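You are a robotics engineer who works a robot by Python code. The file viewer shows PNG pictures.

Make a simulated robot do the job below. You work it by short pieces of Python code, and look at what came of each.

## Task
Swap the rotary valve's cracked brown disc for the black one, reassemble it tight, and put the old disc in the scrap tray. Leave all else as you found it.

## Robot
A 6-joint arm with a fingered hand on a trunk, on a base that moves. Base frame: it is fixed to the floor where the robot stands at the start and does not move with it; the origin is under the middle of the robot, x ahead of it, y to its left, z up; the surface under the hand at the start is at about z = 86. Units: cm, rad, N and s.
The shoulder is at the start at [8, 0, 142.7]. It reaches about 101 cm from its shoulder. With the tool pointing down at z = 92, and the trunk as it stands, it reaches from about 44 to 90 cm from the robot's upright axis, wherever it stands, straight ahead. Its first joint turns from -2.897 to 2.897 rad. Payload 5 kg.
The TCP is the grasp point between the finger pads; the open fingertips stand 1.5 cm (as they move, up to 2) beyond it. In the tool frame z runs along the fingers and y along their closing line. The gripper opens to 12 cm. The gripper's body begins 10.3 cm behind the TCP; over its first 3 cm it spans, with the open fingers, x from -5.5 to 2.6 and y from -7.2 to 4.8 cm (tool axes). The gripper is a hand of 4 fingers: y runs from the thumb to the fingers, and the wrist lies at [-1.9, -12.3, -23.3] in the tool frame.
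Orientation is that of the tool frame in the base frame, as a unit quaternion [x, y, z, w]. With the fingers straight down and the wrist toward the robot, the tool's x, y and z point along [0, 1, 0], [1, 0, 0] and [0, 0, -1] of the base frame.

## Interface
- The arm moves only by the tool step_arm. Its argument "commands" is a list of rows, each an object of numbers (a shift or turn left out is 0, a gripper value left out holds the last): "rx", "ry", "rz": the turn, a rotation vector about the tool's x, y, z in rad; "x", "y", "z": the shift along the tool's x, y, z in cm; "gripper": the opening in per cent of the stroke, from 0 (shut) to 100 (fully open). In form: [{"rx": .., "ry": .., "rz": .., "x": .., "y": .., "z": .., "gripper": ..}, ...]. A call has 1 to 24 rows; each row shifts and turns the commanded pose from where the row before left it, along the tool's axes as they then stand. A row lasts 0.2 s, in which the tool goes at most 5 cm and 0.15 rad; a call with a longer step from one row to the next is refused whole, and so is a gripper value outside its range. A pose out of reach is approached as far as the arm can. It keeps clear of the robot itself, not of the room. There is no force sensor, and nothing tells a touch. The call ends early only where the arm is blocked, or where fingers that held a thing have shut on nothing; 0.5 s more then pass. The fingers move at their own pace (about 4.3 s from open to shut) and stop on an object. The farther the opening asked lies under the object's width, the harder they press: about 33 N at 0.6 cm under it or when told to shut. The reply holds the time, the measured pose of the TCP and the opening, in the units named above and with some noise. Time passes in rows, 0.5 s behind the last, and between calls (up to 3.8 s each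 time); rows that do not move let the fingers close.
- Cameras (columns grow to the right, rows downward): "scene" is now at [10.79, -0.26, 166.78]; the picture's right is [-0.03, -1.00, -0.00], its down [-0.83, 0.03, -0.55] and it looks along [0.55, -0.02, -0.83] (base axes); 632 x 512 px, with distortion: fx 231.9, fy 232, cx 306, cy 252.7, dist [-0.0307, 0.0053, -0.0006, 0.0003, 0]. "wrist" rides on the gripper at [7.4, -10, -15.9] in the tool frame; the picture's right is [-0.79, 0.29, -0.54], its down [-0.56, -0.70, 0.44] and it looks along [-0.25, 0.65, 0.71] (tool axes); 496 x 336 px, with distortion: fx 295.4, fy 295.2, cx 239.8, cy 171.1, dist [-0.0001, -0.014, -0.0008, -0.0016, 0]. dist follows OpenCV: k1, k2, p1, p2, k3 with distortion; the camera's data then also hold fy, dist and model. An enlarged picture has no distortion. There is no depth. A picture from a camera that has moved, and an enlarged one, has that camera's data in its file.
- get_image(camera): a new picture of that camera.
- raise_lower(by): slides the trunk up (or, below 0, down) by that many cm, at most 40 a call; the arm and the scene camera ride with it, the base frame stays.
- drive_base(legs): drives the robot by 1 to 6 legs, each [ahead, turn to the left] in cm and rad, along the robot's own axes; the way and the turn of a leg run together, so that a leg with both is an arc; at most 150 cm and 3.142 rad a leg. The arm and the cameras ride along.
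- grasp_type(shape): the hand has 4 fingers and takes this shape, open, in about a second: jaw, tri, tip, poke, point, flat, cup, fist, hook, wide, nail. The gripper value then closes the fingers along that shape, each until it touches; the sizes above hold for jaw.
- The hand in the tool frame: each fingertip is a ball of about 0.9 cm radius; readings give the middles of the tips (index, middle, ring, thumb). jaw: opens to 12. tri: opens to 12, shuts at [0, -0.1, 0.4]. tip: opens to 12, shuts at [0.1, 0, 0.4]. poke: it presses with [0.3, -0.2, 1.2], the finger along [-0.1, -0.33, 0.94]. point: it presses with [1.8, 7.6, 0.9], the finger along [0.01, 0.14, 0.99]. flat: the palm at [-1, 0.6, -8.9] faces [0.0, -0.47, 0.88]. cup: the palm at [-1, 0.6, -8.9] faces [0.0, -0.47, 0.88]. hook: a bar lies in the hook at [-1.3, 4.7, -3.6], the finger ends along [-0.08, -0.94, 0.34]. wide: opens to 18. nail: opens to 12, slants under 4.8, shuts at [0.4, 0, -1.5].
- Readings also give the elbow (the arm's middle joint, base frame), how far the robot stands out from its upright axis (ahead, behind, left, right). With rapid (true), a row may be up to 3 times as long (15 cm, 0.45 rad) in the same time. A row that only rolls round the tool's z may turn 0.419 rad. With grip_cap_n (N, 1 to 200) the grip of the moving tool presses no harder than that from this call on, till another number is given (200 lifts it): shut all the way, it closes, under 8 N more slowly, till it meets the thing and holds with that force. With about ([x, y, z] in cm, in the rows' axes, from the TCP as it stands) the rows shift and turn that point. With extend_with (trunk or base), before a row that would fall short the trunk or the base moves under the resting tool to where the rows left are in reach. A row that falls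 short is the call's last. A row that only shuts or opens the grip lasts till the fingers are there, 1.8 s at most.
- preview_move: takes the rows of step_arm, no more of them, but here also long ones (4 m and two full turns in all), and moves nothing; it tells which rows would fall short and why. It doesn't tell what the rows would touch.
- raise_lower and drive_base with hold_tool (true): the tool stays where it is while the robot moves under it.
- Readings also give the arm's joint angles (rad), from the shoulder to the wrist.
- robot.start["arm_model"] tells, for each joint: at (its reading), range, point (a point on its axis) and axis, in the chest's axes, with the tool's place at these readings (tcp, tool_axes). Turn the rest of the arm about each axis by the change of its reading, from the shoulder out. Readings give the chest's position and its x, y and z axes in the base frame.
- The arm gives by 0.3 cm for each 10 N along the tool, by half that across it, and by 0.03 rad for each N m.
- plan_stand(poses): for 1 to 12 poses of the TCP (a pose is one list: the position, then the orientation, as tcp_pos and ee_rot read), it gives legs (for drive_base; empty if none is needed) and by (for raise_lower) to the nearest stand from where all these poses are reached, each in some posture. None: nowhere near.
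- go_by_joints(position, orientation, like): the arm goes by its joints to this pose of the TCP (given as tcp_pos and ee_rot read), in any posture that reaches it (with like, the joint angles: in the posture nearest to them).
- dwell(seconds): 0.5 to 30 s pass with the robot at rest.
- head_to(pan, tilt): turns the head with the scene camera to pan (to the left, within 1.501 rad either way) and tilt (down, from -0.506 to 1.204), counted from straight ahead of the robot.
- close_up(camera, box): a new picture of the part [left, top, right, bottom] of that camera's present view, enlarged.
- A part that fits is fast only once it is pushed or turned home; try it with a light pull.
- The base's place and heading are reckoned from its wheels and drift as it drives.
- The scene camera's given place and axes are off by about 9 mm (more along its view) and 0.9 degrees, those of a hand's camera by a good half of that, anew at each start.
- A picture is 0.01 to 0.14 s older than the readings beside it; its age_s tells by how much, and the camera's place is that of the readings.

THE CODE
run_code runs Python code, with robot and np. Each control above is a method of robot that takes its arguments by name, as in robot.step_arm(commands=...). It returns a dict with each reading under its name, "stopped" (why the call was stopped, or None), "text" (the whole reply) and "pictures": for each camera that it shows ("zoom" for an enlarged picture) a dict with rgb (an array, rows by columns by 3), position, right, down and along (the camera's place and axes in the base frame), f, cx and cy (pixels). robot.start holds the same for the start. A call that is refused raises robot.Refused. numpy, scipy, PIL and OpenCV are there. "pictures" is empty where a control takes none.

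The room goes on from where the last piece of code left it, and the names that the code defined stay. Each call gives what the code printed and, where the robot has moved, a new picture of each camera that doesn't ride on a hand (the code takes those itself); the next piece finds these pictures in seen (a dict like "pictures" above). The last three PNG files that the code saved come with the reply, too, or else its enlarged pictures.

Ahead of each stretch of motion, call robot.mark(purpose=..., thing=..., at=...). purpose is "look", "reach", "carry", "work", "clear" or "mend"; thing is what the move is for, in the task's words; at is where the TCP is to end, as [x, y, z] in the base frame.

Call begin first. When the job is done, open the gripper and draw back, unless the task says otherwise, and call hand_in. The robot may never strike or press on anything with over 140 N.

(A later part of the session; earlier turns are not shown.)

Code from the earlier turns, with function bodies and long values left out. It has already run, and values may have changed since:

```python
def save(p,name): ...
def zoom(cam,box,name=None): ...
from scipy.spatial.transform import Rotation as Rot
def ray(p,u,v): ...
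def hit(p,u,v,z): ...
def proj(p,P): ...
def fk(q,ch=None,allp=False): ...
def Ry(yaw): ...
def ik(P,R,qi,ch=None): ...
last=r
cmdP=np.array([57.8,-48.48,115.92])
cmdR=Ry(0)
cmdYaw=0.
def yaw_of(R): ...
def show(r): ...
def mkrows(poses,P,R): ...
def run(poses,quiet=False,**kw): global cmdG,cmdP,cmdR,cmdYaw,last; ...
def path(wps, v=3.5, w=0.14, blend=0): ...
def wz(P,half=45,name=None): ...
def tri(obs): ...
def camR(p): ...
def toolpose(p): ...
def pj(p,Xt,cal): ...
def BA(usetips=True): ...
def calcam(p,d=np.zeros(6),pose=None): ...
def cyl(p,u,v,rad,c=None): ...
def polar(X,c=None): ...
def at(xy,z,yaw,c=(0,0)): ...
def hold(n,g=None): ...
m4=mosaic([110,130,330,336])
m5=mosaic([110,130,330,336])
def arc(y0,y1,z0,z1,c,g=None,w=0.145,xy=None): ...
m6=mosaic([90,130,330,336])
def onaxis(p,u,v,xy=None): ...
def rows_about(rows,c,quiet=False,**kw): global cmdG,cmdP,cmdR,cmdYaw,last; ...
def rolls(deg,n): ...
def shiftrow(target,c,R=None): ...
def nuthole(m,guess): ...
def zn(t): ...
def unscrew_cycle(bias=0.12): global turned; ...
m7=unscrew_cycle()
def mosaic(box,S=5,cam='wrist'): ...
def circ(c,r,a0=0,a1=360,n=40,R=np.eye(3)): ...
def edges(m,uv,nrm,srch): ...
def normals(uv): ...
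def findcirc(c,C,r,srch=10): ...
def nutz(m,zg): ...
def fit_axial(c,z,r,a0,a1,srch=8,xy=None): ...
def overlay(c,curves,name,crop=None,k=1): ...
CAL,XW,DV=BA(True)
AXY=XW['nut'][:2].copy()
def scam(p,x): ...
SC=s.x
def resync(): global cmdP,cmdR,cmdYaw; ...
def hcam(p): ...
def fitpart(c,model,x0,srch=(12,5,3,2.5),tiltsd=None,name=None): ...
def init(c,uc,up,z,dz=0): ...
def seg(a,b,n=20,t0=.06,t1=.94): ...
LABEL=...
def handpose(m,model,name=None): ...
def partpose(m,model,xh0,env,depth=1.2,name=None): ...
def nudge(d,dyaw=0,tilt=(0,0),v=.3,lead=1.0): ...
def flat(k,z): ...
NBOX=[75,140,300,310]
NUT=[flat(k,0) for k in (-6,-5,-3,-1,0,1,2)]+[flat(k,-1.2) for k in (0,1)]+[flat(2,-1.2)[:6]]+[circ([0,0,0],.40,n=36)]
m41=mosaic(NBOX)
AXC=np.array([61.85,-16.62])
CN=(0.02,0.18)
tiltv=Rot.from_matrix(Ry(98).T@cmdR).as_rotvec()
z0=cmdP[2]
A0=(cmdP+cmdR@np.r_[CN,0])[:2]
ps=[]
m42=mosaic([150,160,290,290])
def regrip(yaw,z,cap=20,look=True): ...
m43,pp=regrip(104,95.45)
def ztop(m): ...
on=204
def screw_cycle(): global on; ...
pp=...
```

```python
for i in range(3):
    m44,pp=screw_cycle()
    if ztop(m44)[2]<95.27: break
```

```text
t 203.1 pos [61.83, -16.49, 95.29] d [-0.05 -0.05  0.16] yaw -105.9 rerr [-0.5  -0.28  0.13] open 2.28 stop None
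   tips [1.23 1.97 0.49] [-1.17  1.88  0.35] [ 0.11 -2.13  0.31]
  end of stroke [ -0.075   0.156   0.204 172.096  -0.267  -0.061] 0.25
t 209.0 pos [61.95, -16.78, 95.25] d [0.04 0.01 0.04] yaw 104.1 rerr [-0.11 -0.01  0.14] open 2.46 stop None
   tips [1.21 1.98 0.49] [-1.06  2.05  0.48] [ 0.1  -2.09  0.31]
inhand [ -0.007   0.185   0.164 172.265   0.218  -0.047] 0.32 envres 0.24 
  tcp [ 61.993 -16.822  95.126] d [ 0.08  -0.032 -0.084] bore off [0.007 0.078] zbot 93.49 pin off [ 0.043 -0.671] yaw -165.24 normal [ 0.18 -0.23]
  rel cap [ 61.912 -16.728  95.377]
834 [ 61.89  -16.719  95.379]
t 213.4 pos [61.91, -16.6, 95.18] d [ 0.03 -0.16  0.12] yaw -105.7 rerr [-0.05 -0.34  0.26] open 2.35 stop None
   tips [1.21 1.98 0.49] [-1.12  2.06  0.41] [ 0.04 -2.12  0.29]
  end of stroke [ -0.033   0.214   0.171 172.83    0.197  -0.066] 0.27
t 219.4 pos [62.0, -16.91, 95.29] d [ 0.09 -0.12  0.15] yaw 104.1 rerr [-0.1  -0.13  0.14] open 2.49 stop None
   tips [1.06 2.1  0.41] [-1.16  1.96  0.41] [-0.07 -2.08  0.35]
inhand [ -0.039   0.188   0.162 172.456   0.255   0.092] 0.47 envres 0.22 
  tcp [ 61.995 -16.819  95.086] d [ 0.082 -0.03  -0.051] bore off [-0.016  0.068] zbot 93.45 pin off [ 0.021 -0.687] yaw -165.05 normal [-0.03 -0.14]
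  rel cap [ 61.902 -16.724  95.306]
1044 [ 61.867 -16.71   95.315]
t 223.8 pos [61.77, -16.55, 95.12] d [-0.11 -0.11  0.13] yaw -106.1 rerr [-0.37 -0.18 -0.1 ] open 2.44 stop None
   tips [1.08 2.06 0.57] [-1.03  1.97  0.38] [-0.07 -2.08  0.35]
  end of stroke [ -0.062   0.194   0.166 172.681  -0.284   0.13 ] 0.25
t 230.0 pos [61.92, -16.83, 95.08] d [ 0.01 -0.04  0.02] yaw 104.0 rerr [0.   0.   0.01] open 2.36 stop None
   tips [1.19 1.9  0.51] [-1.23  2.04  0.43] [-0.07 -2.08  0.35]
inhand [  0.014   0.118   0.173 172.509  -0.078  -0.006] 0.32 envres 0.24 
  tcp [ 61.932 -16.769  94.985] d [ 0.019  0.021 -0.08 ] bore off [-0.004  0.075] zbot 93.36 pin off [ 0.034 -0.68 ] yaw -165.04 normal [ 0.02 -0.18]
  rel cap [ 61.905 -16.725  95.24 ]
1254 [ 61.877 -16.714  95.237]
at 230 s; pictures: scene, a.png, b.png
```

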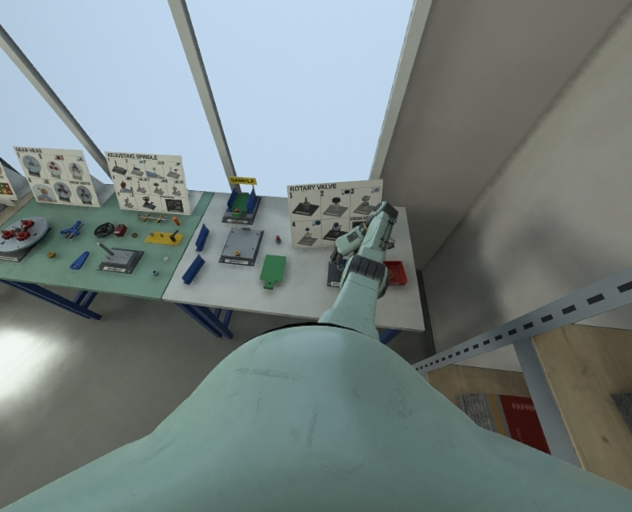

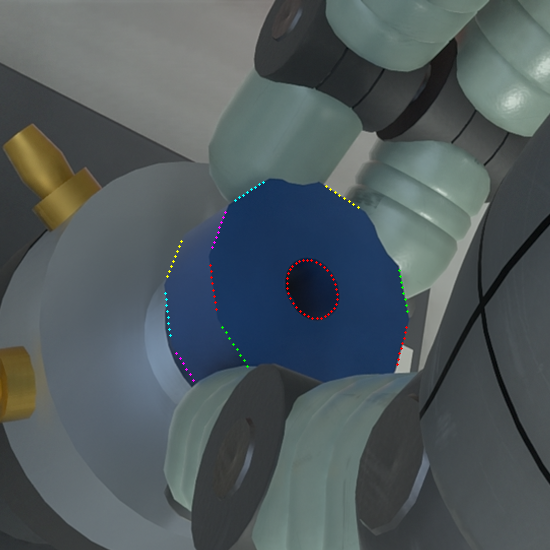

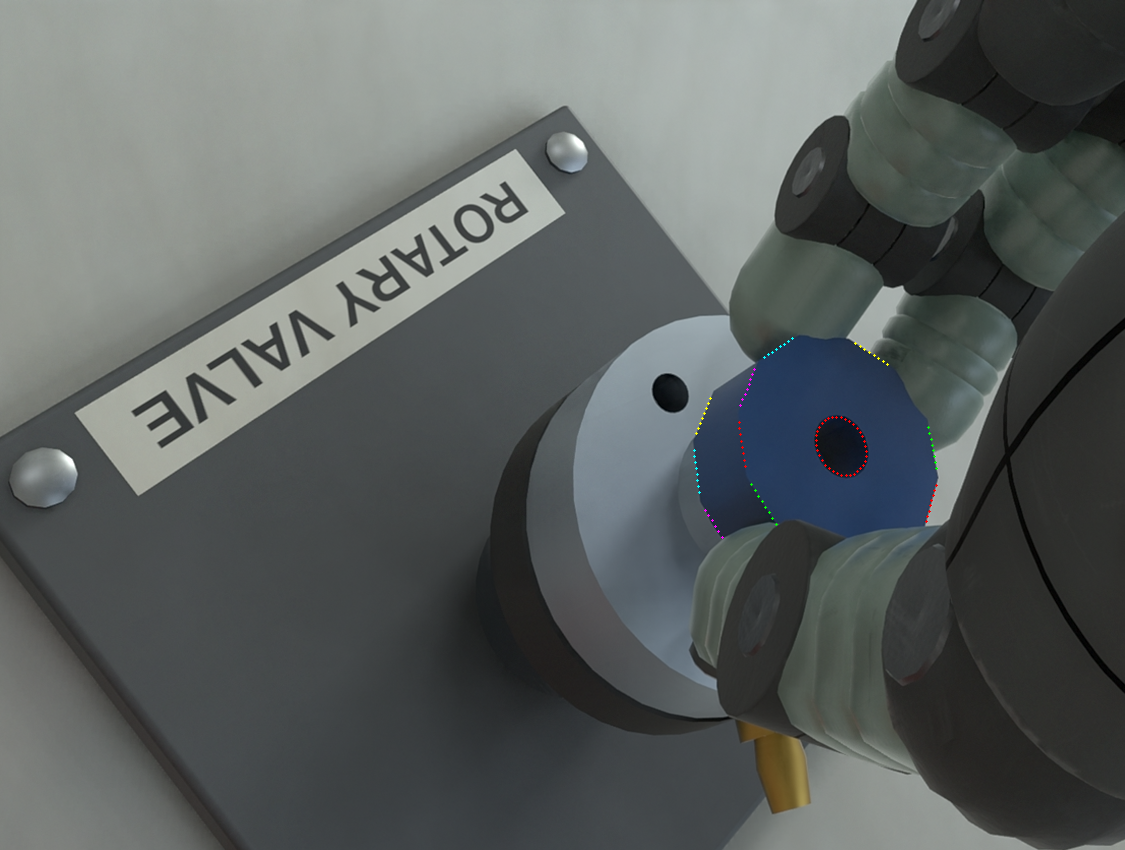

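```python
robot.mark(purpose='work',thing='tighten the blue thumb nut',at=[float(AXY[0]),float(AXY[1]),95.0])
def nutlook(prev):
    m=mosaic([150,160,290,290]); h=hcam(m)
    fits=[fitpart(h,NUT,[prev[0],prev[1],prev[2],prev[3]+d,0,0],tiltsd=.3) for d in (0,7,14)]
    x,e=min(fits,key=lambda f:f[1]); fitpart(h,NUT,x,srch=(2.5,),tiltsd=.3,name='a.png')
    hy=yaw_of(Rot.from_quat(last['ee_rot']).as_matrix())
    print('  cmd %.1f hand %.1f nut in hand %.1f nut world %.1f'%(cmdYaw,hy,x[3],hy+x[3]-171.6),x[:3],e); return x
rows_about([{'z':0.1,'rz':0.07}]+rolls(-140+np.degrees(0.07),14),CN,grip_cap_n=33)
x=nutlook(pp['xh'])
while x[3]<176.5 and cmdYaw>-100:
    rows_about(rolls(-14,3),CN); x=nutlook(x)
```

```text
t 233.5 pos [61.84, -16.65, 95.07] d [ 0.15 -0.12  0.11] yaw -35.6 rerr [0.   0.   0.36] open 2.16 stop None
   tips [1.06 1.89 0.55] [-1.1   2.03  0.39] [-0.07 -2.08  0.35]
  cmd -36.0 hand -35.6 nut in hand 173.7 nut world -33.6 [0.027 0.123 0.16 ] 0.28
t 234.5 pos [61.83, -16.63, 95.06] d [ 0.11 -0.14  0.1 ] yaw -49.7 rerr [-0.14 -0.29  0.35] open 2.15 stop None
   tips [1.09 2.07 0.54] [-1.1   2.    0.54] [-0.07 -2.08  0.35]
  cmd -50.0 hand -49.7 nut in hand 173.3 nut world -47.9 [0.007 0.163 0.151] 0.43
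t 235.4 pos [61.84, -16.63, 95.05] d [ 0.09 -0.16  0.09] yaw -64.0 rerr [-0.31 -0.19  0.02] open 2.15 stop None
   tips [1.09 2.07 0.54] [-1.05  2.02  0.39] [ 0.18 -2.08  0.24]
  cmd -64.0 hand -64.0 nut in hand 171.9 nut world -63.7 [-0.019  0.175  0.135] 0.44
t 236.2 pos [61.88, -16.61, 95.04] d [ 0.09 -0.16  0.08] yaw -77.6 rerr [-0.23 -0.02  0.4 ] open 2.15 stop None
   tips [1.09 2.07 0.54] [-1.05  2.02  0.39] [ 0.18 -2.08  0.24]
  cmd -78.0 hand -77.6 nut in hand 171.7 nut world -77.5 [-0.013  0.161  0.15 ] 0.31
t 237.2 pos [61.92, -16.57, 95.08] d [ 0.08 -0.13  0.12] yaw -91.8 rerr [-0.11  0.12  0.17] open 2.22 stop None
   tips [1.2  1.99 0.5 ] [-1.19  2.02  0.38] [ 0.   -2.04  0.32]
  cmd -92.0 hand -91.8 nut in hand 172.5 nut world -90.9 [0.016 0.174 0.163] 0.35
t 238.1 pos [61.96, -16.59, 95.09] d [ 0.08 -0.15  0.13] yaw -105.6 rerr [-0.03 -0.23  0.37] open 2.21 stop None
   tips [1.09 1.99 0.5 ] [-1.19  2.02  0.38] [ 0.   -2.04  0.32]
  cmd -106.0 hand -105.6 nut in hand 172.9 nut world -104.3 [-0.003  0.153  0.167] 0.28
at 238 s; pictures: scene, a.png
```

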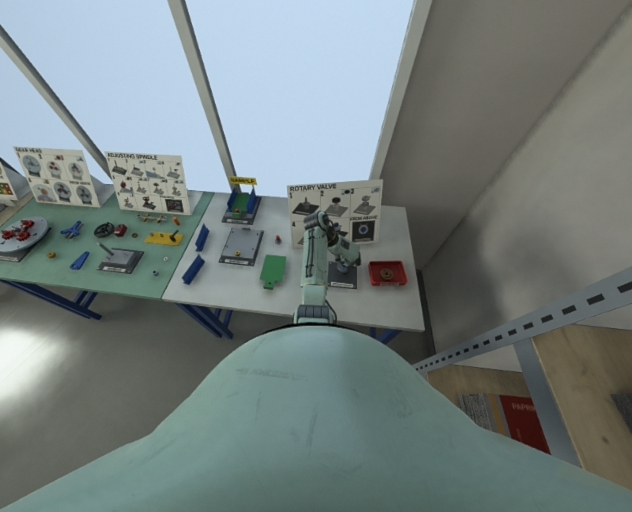

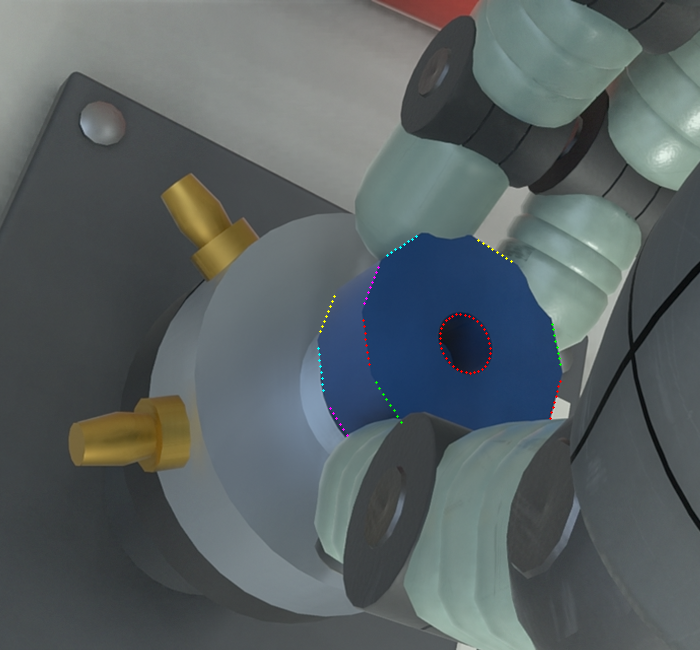

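```python
rows_about([{'gripper':40}]+rolls(121,9)+[shiftrow(np.r_[AXC,95.02],CN,Ry(15)),{'gripper':15}],CN,grip_cap_n=33)
x=nutlook([0,.16,.17,171.6])
while x[3]<176.5 and cmdYaw>-95 and yaw_of(Rot.from_quat(last['ee_rot']).as_matrix())-cmdYaw<1.2:
    rows_about(rolls(-14,3),CN); x=nutlook(x)
```

```text
t 243.1 pos [61.72, -16.8, 95.17] d [ 0.04 -0.11  0.15] yaw 15.0 rerr [ 0.11 -0.23 -0.05] open 2.23 stop None
   tips [1.21 1.94 0.55] [-1.19  2.02  0.38] [ 0.   -2.04  0.32]
  cmd 15.0 hand 15.0 nut in hand 172.5 nut world 15.9 [0.006 0.137 0.16 ] 0.23
t 244.2 pos [61.72, -16.63, 95.06] d [0.05 0.01 0.04] yaw 1.5 rerr [ 0.33 -0.16  0.46] open 2.19 stop None
   tips [1.21 1.94 0.55] [-1.19  2.02  0.38] [-0.15 -2.15  0.29]
  cmd 1.0 hand 1.5 nut in hand 175.6 nut world 5.5 [0.059 0.136 0.109] 0.27
t 245.8 pos [61.7, -16.6, 95.07] d [ 0.03 -0.    0.05] yaw -12.8 rerr [ 0.12 -0.34  0.25] open 2.13 stop None
   tips [1.21 1.94 0.55] [-1.08  2.02  0.45] [-0.15 -2.15  0.29]
  cmd -13.0 hand -12.8 nut in hand 177.2 nut world -7.2 [0.043 0.149 0.126] 0.28
at 246 s; pictures: scene, a.png
```

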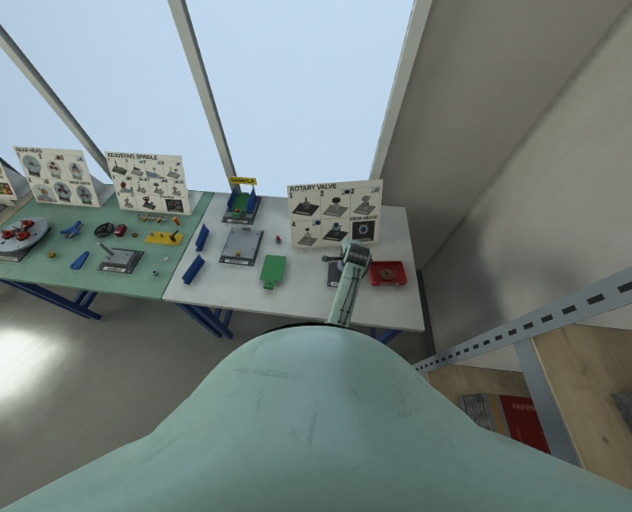

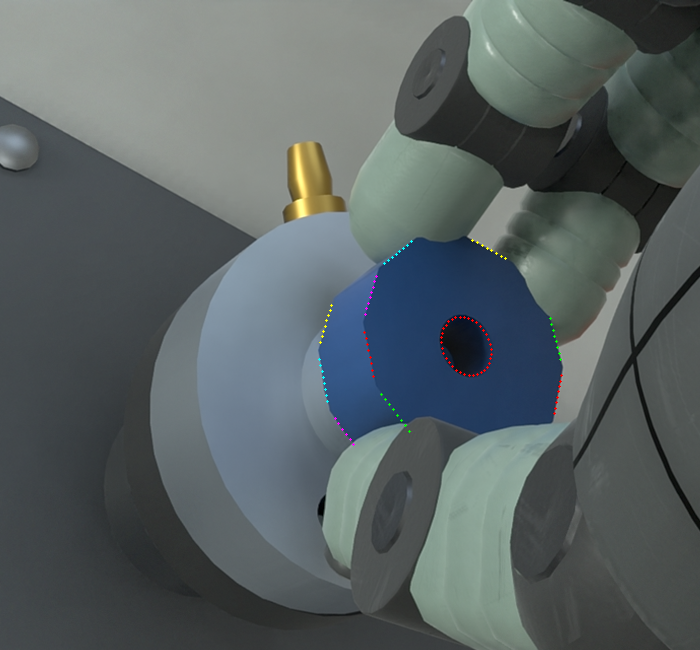

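```python
def nw(x): return yaw_of(Rot.from_quat(last['ee_rot']).as_matrix())+x[3]-171.6
prev=nw(x)
for i in range(4):
    rows_about(rolls(-10,3),CN); x=nutlook(x); d=prev-nw(x); prev=nw(x); print('  nut moved %.1f'%d)
    if d<4: break
```

```text
t 246.8 pos [61.73, -16.67, 95.19] d [ 0.05 -0.1   0.17] yaw -22.3 rerr [ 0.03 -0.25  0.73] open 2.12 stop None
   tips [1.21 1.94 0.55] [-1.18  2.13  0.46] [-0.15 -2.15  0.29]
  cmd -23.0 hand -22.3 nut in hand 177.3 nut world -16.6 [0.042 0.148 0.124] 0.43
  nut moved 9.5
t 247.7 pos [61.78, -16.64, 95.19] d [ 0.09 -0.1   0.17] yaw -32.3 rerr [-0.36 -0.06  0.74] open 2.09 stop None
   tips [1.21 1.94 0.55] [-1.18  2.13  0.46] [-0.15 -2.15  0.29]
  cmd -33.0 hand -32.3 nut in hand 178.7 nut world -25.2 [0.051 0.137 0.122] 0.5
  nut moved 8.5
t 248.5 pos [61.9, -16.6, 95.16] d [ 0.2  -0.09  0.14] yaw -42.2 rerr [-0.33 -0.39  0.8 ] open 2.09 stop None
   tips [1.21 1.94 0.55] [-1.18  2.13  0.46] [-0.16 -2.17  0.33]
  cmd -43.0 hand -42.2 nut in hand 181.5 nut world -32.3 [0.073 0.117 0.149] 0.5
  nut moved 7.2
t 249.4 pos [61.95, -16.59, 95.16] d [ 0.22 -0.1   0.14] yaw -52.4 rerr [-0.25 -0.33  0.56] open 2.12 stop None
   tips [1.21 1.94 0.55] [-1.05  2.13  0.53] [-0.16 -2.17  0.33]
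  cmd -53.0 hand -52.4 nut in hand 184.3 nut world -39.8 [0.075 0.092 0.169] 0.57
  nut moved 7.5
at 249 s; pictures: scene, a.png
```

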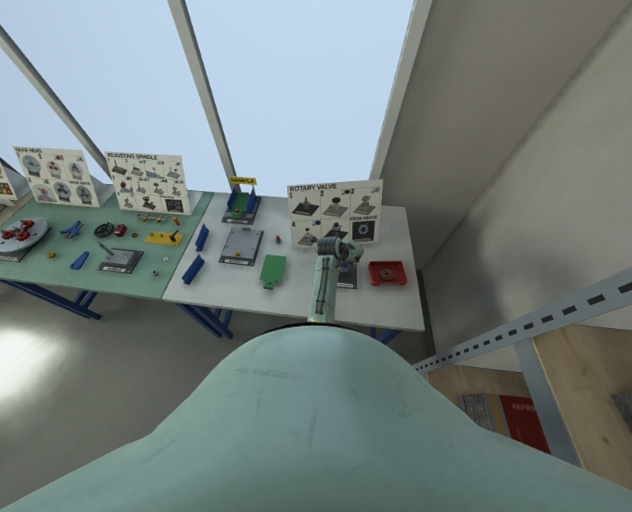

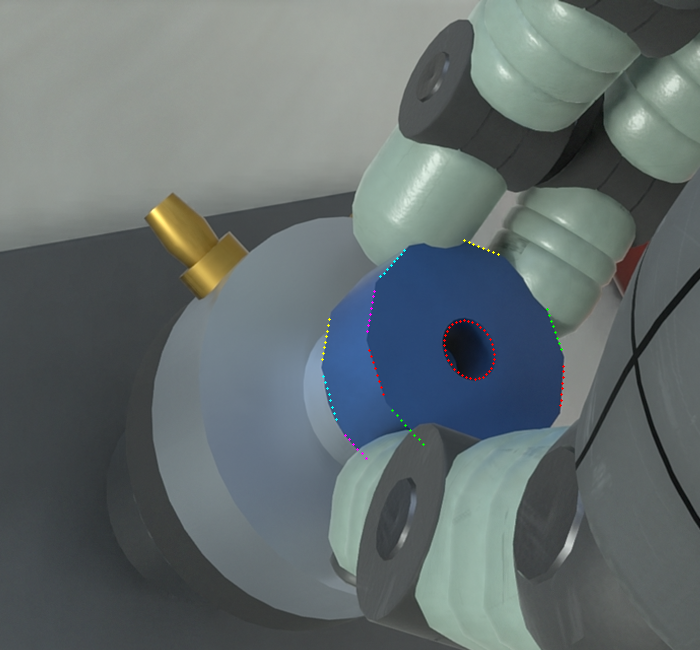

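```python
m45=mosaic([70,130,330,336]); c45=calcam(m45)
overlay(c45,[np.array(list(XW.values())),circ(XW['sTL'],.45),circ(XW['sTR'],.45),circ(np.r_[AXY,92.87],2.8)]+LABEL,'a.png')
zs=zoom('scene',[335,245,415,305]); cz=scam(zs,SC); overlay(cz,[np.array(list(XW.values()))],'b.png')
def gap(m,yaw0):
    h=hcam(m); xn,e=fitpart(h,NUT,[0.03,.14,.17,yaw0,0,0],tiltsd=.3)
    xc,e2=fitpart(h,[circ([0,0,0],2.8,-45,70,60),circ([0,0,-1.6],2.8,0,100,40),circ([0,0,-2.8],2.8,20,90,30)],[xn[0],xn[1],xn[2]-2.4,171.6,0,0],tiltsd=.3)
    return xn,xc[:3],onaxis(calcam(m),*proj(h,xn[:3]))
print(gap(m4,171.6)); print(gap(m5,171.6)); print(gap(m45,184))
```

```text
(array([ -0.016,   0.193,   0.252, 170.592,   0.102,   0.469]), array([-0.003,  0.239, -2.193]), array([ 61.865, -16.664,  95.26 ]))
(array([  0.016,   0.194,   0.224, 168.686,   0.111,   0.34 ]), array([ 0.015,  0.214, -2.198]), array([ 61.986, -16.744,  95.238]))
(array([  0.075,   0.085,   0.167, 183.774,  -0.066,   0.425]), array([ 0.074,  0.131, -2.288]), array([ 61.849, -16.726,  94.968]))
at 249 s; pictures: a.png, b.png
```

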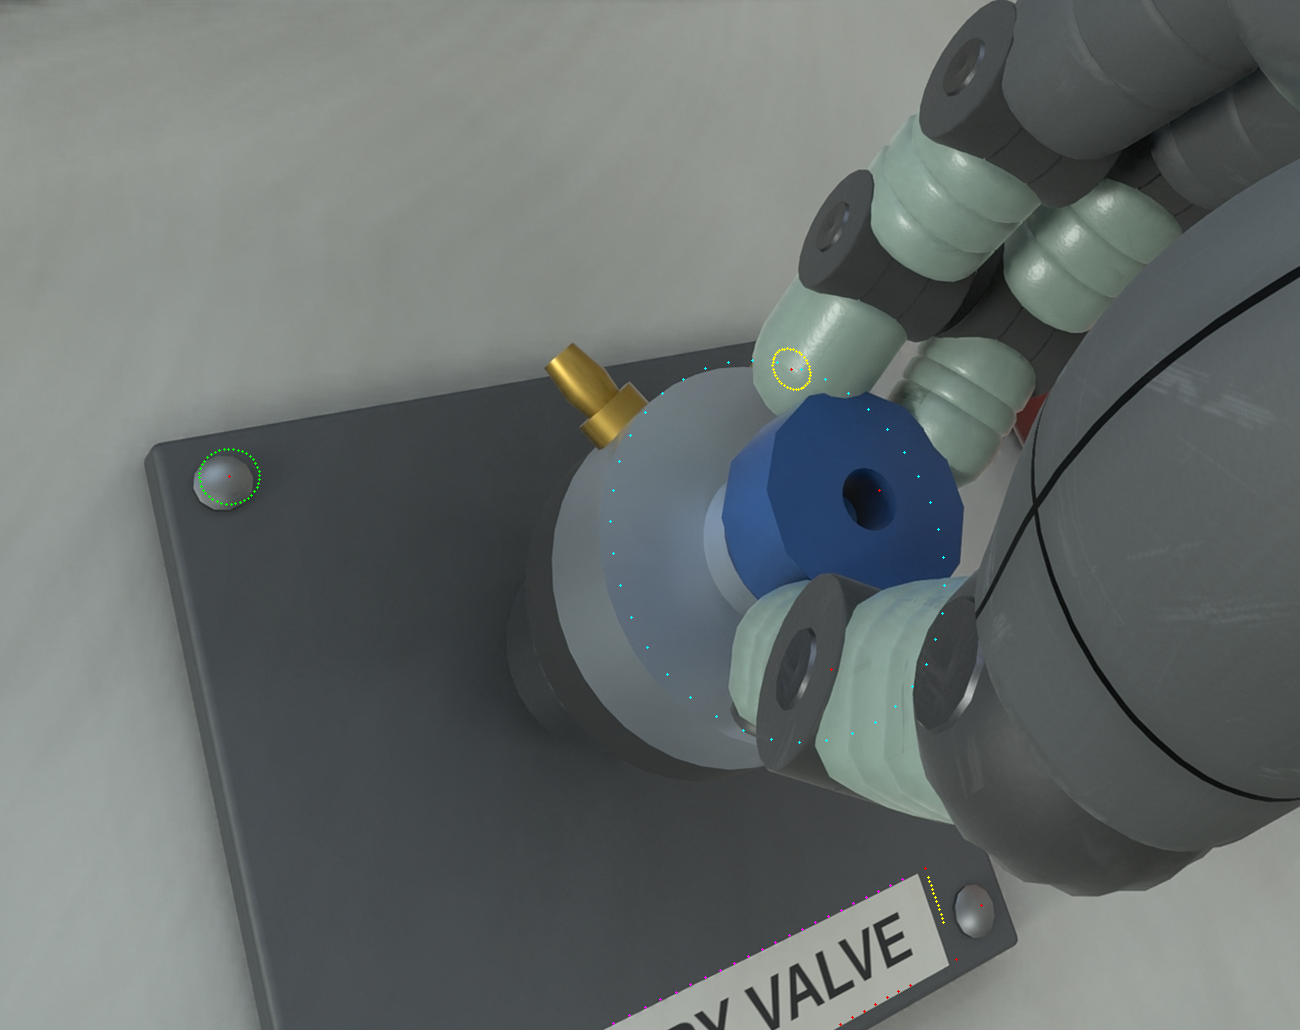

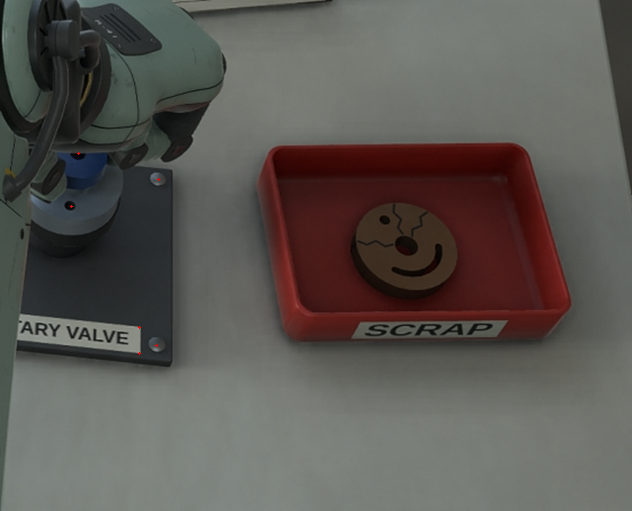

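```python
for i in range(4):
    rows_about(rolls(-10,3),CN)
    if x[3]>183: x[3]-=30; prev-=30
    x=nutlook(x); d=prev-nw(x); prev=nw(x); print('  nut moved %.1f'%d)
    if d<3.5: break
```

```text
t 250.5 pos [62.02, -16.42, 95.13] d [0.27 0.05 0.11] yaw -62.1 rerr [ 0.05 -0.22  0.88] open 2.16 stop None
   tips [1.15 1.83 0.52] [-1.13  2.18  0.55] [ 0.38 -2.06  0.31]
  cmd -63.0 hand -62.1 nut in hand 159.4 nut world -74.3 [0.182 0.02  0.241] 0.62
  nut moved 4.6
t 251.7 pos [62.19, -16.42, 95.1] d [0.41 0.03 0.08] yaw -72.3 rerr [-0.05 -0.47  0.72] open 2.13 stop None
   tips [1.18 1.67 0.56] [-0.99  2.26  0.53] [-0.02 -1.97  0.3 ]
  cmd -73.0 hand -72.3 nut in hand 168.4 nut world -75.5 [0.408 0.091 0.157] 0.72
  nut moved 1.1
at 252 s; pictures: scene, a.png
```

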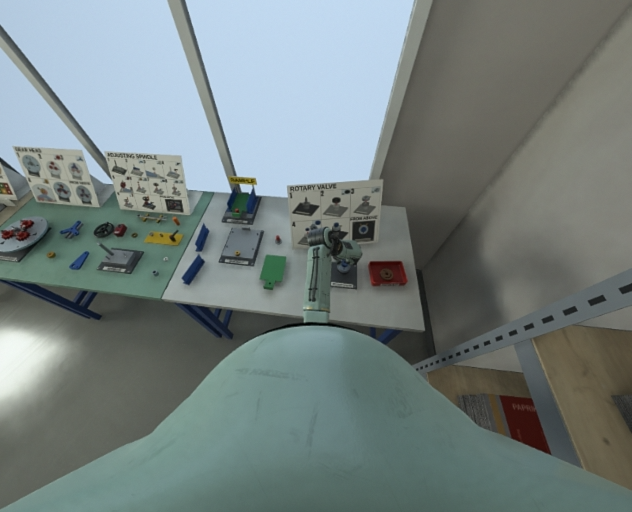

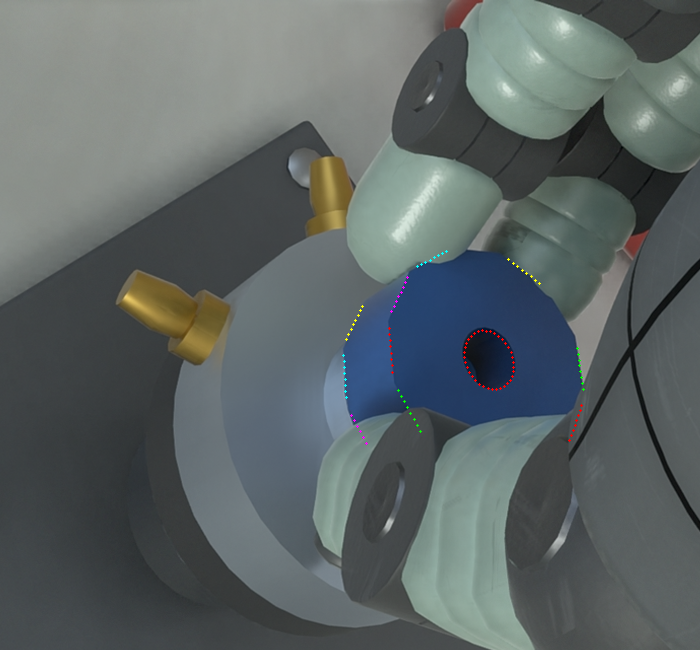

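```python
robot.mark(purpose='clear',thing='rotary valve',at=[57,-7,110])
r=run(hold(1,50),grip_cap_n=200)
x=nutlook([0.05,.16,.2,168])
ps=path([(cmdP+[0,0,4],cmdYaw,70,1.4),([57,-7,110],-50,100,3)],blend=1)
r=run(ps)
zf=zoom('scene',[320,252,362,292],'b.png')
zoom('scene',[160,165,430,335],'c.png');
```

```text
t 253.9 pos [61.71, -16.49, 95.14] d [-0.07 -0.04  0.12] yaw -72.9 rerr [ 0.02 -0.11  0.14] open 5.97 stop None
   tips [1.07 3.87 0.41] [-1.1   3.89  0.47] [ 0.04 -4.06  0.4 ]
  cmd -73.0 hand -72.9 nut in hand 170.9 nut world -73.5 [-0.032  0.262  0.111] 0.28
t 256.2 pos [56.92, -7.05, 110.12] d [-0.08 -0.05  0.12] yaw -50.0 rerr [ 0.04 -0.11 -0.01] open 11.37 stop None
   tips [1.09 6.72 0.52] [-1.03  6.86  0.53] [ 0.01 -6.99  0.19]
at 257 s; pictures: scene, a.png, b.png, c.png
```

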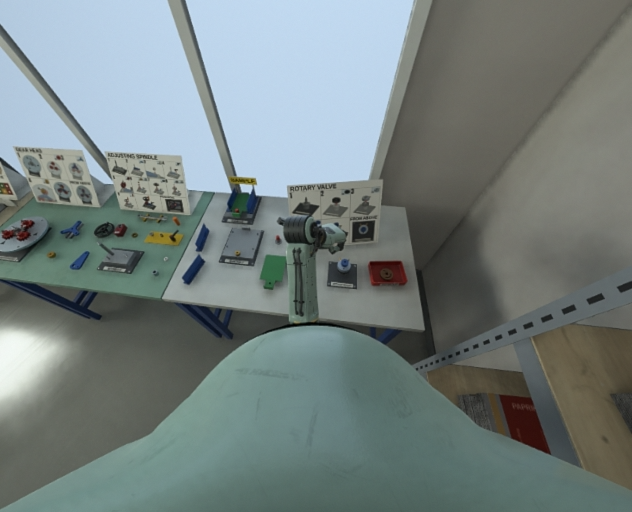

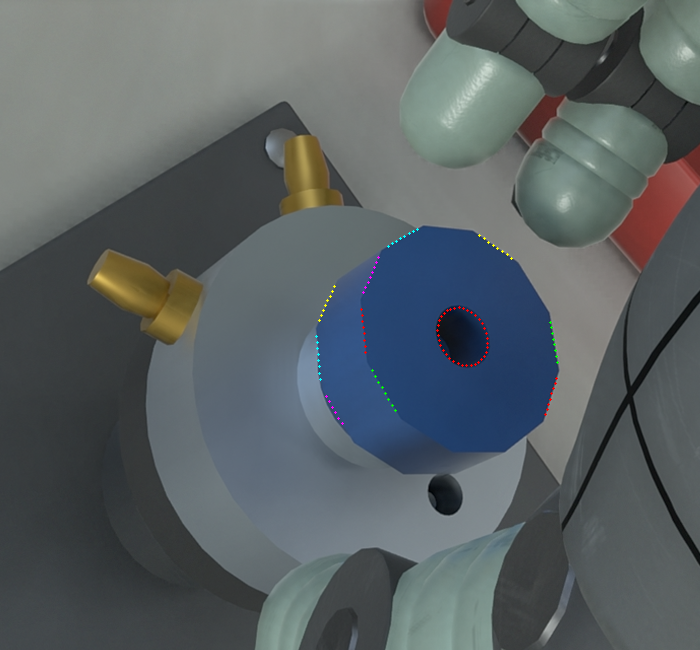

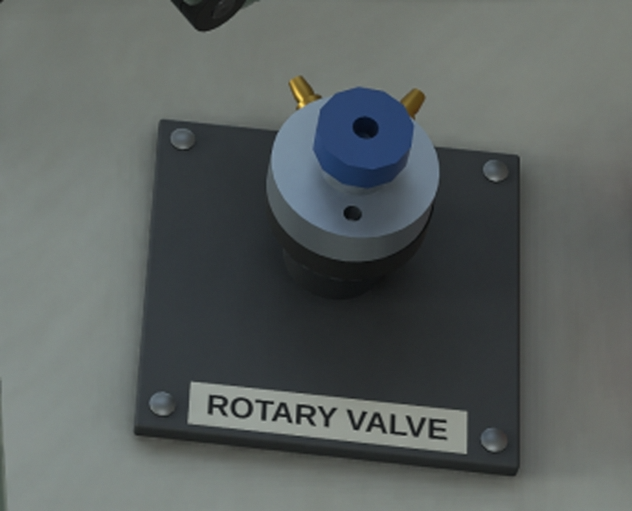

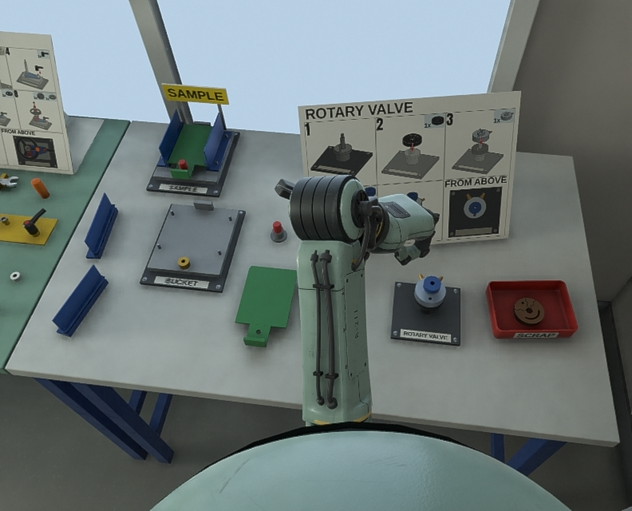

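Request:
hand_in()

```text
Handed in.
```

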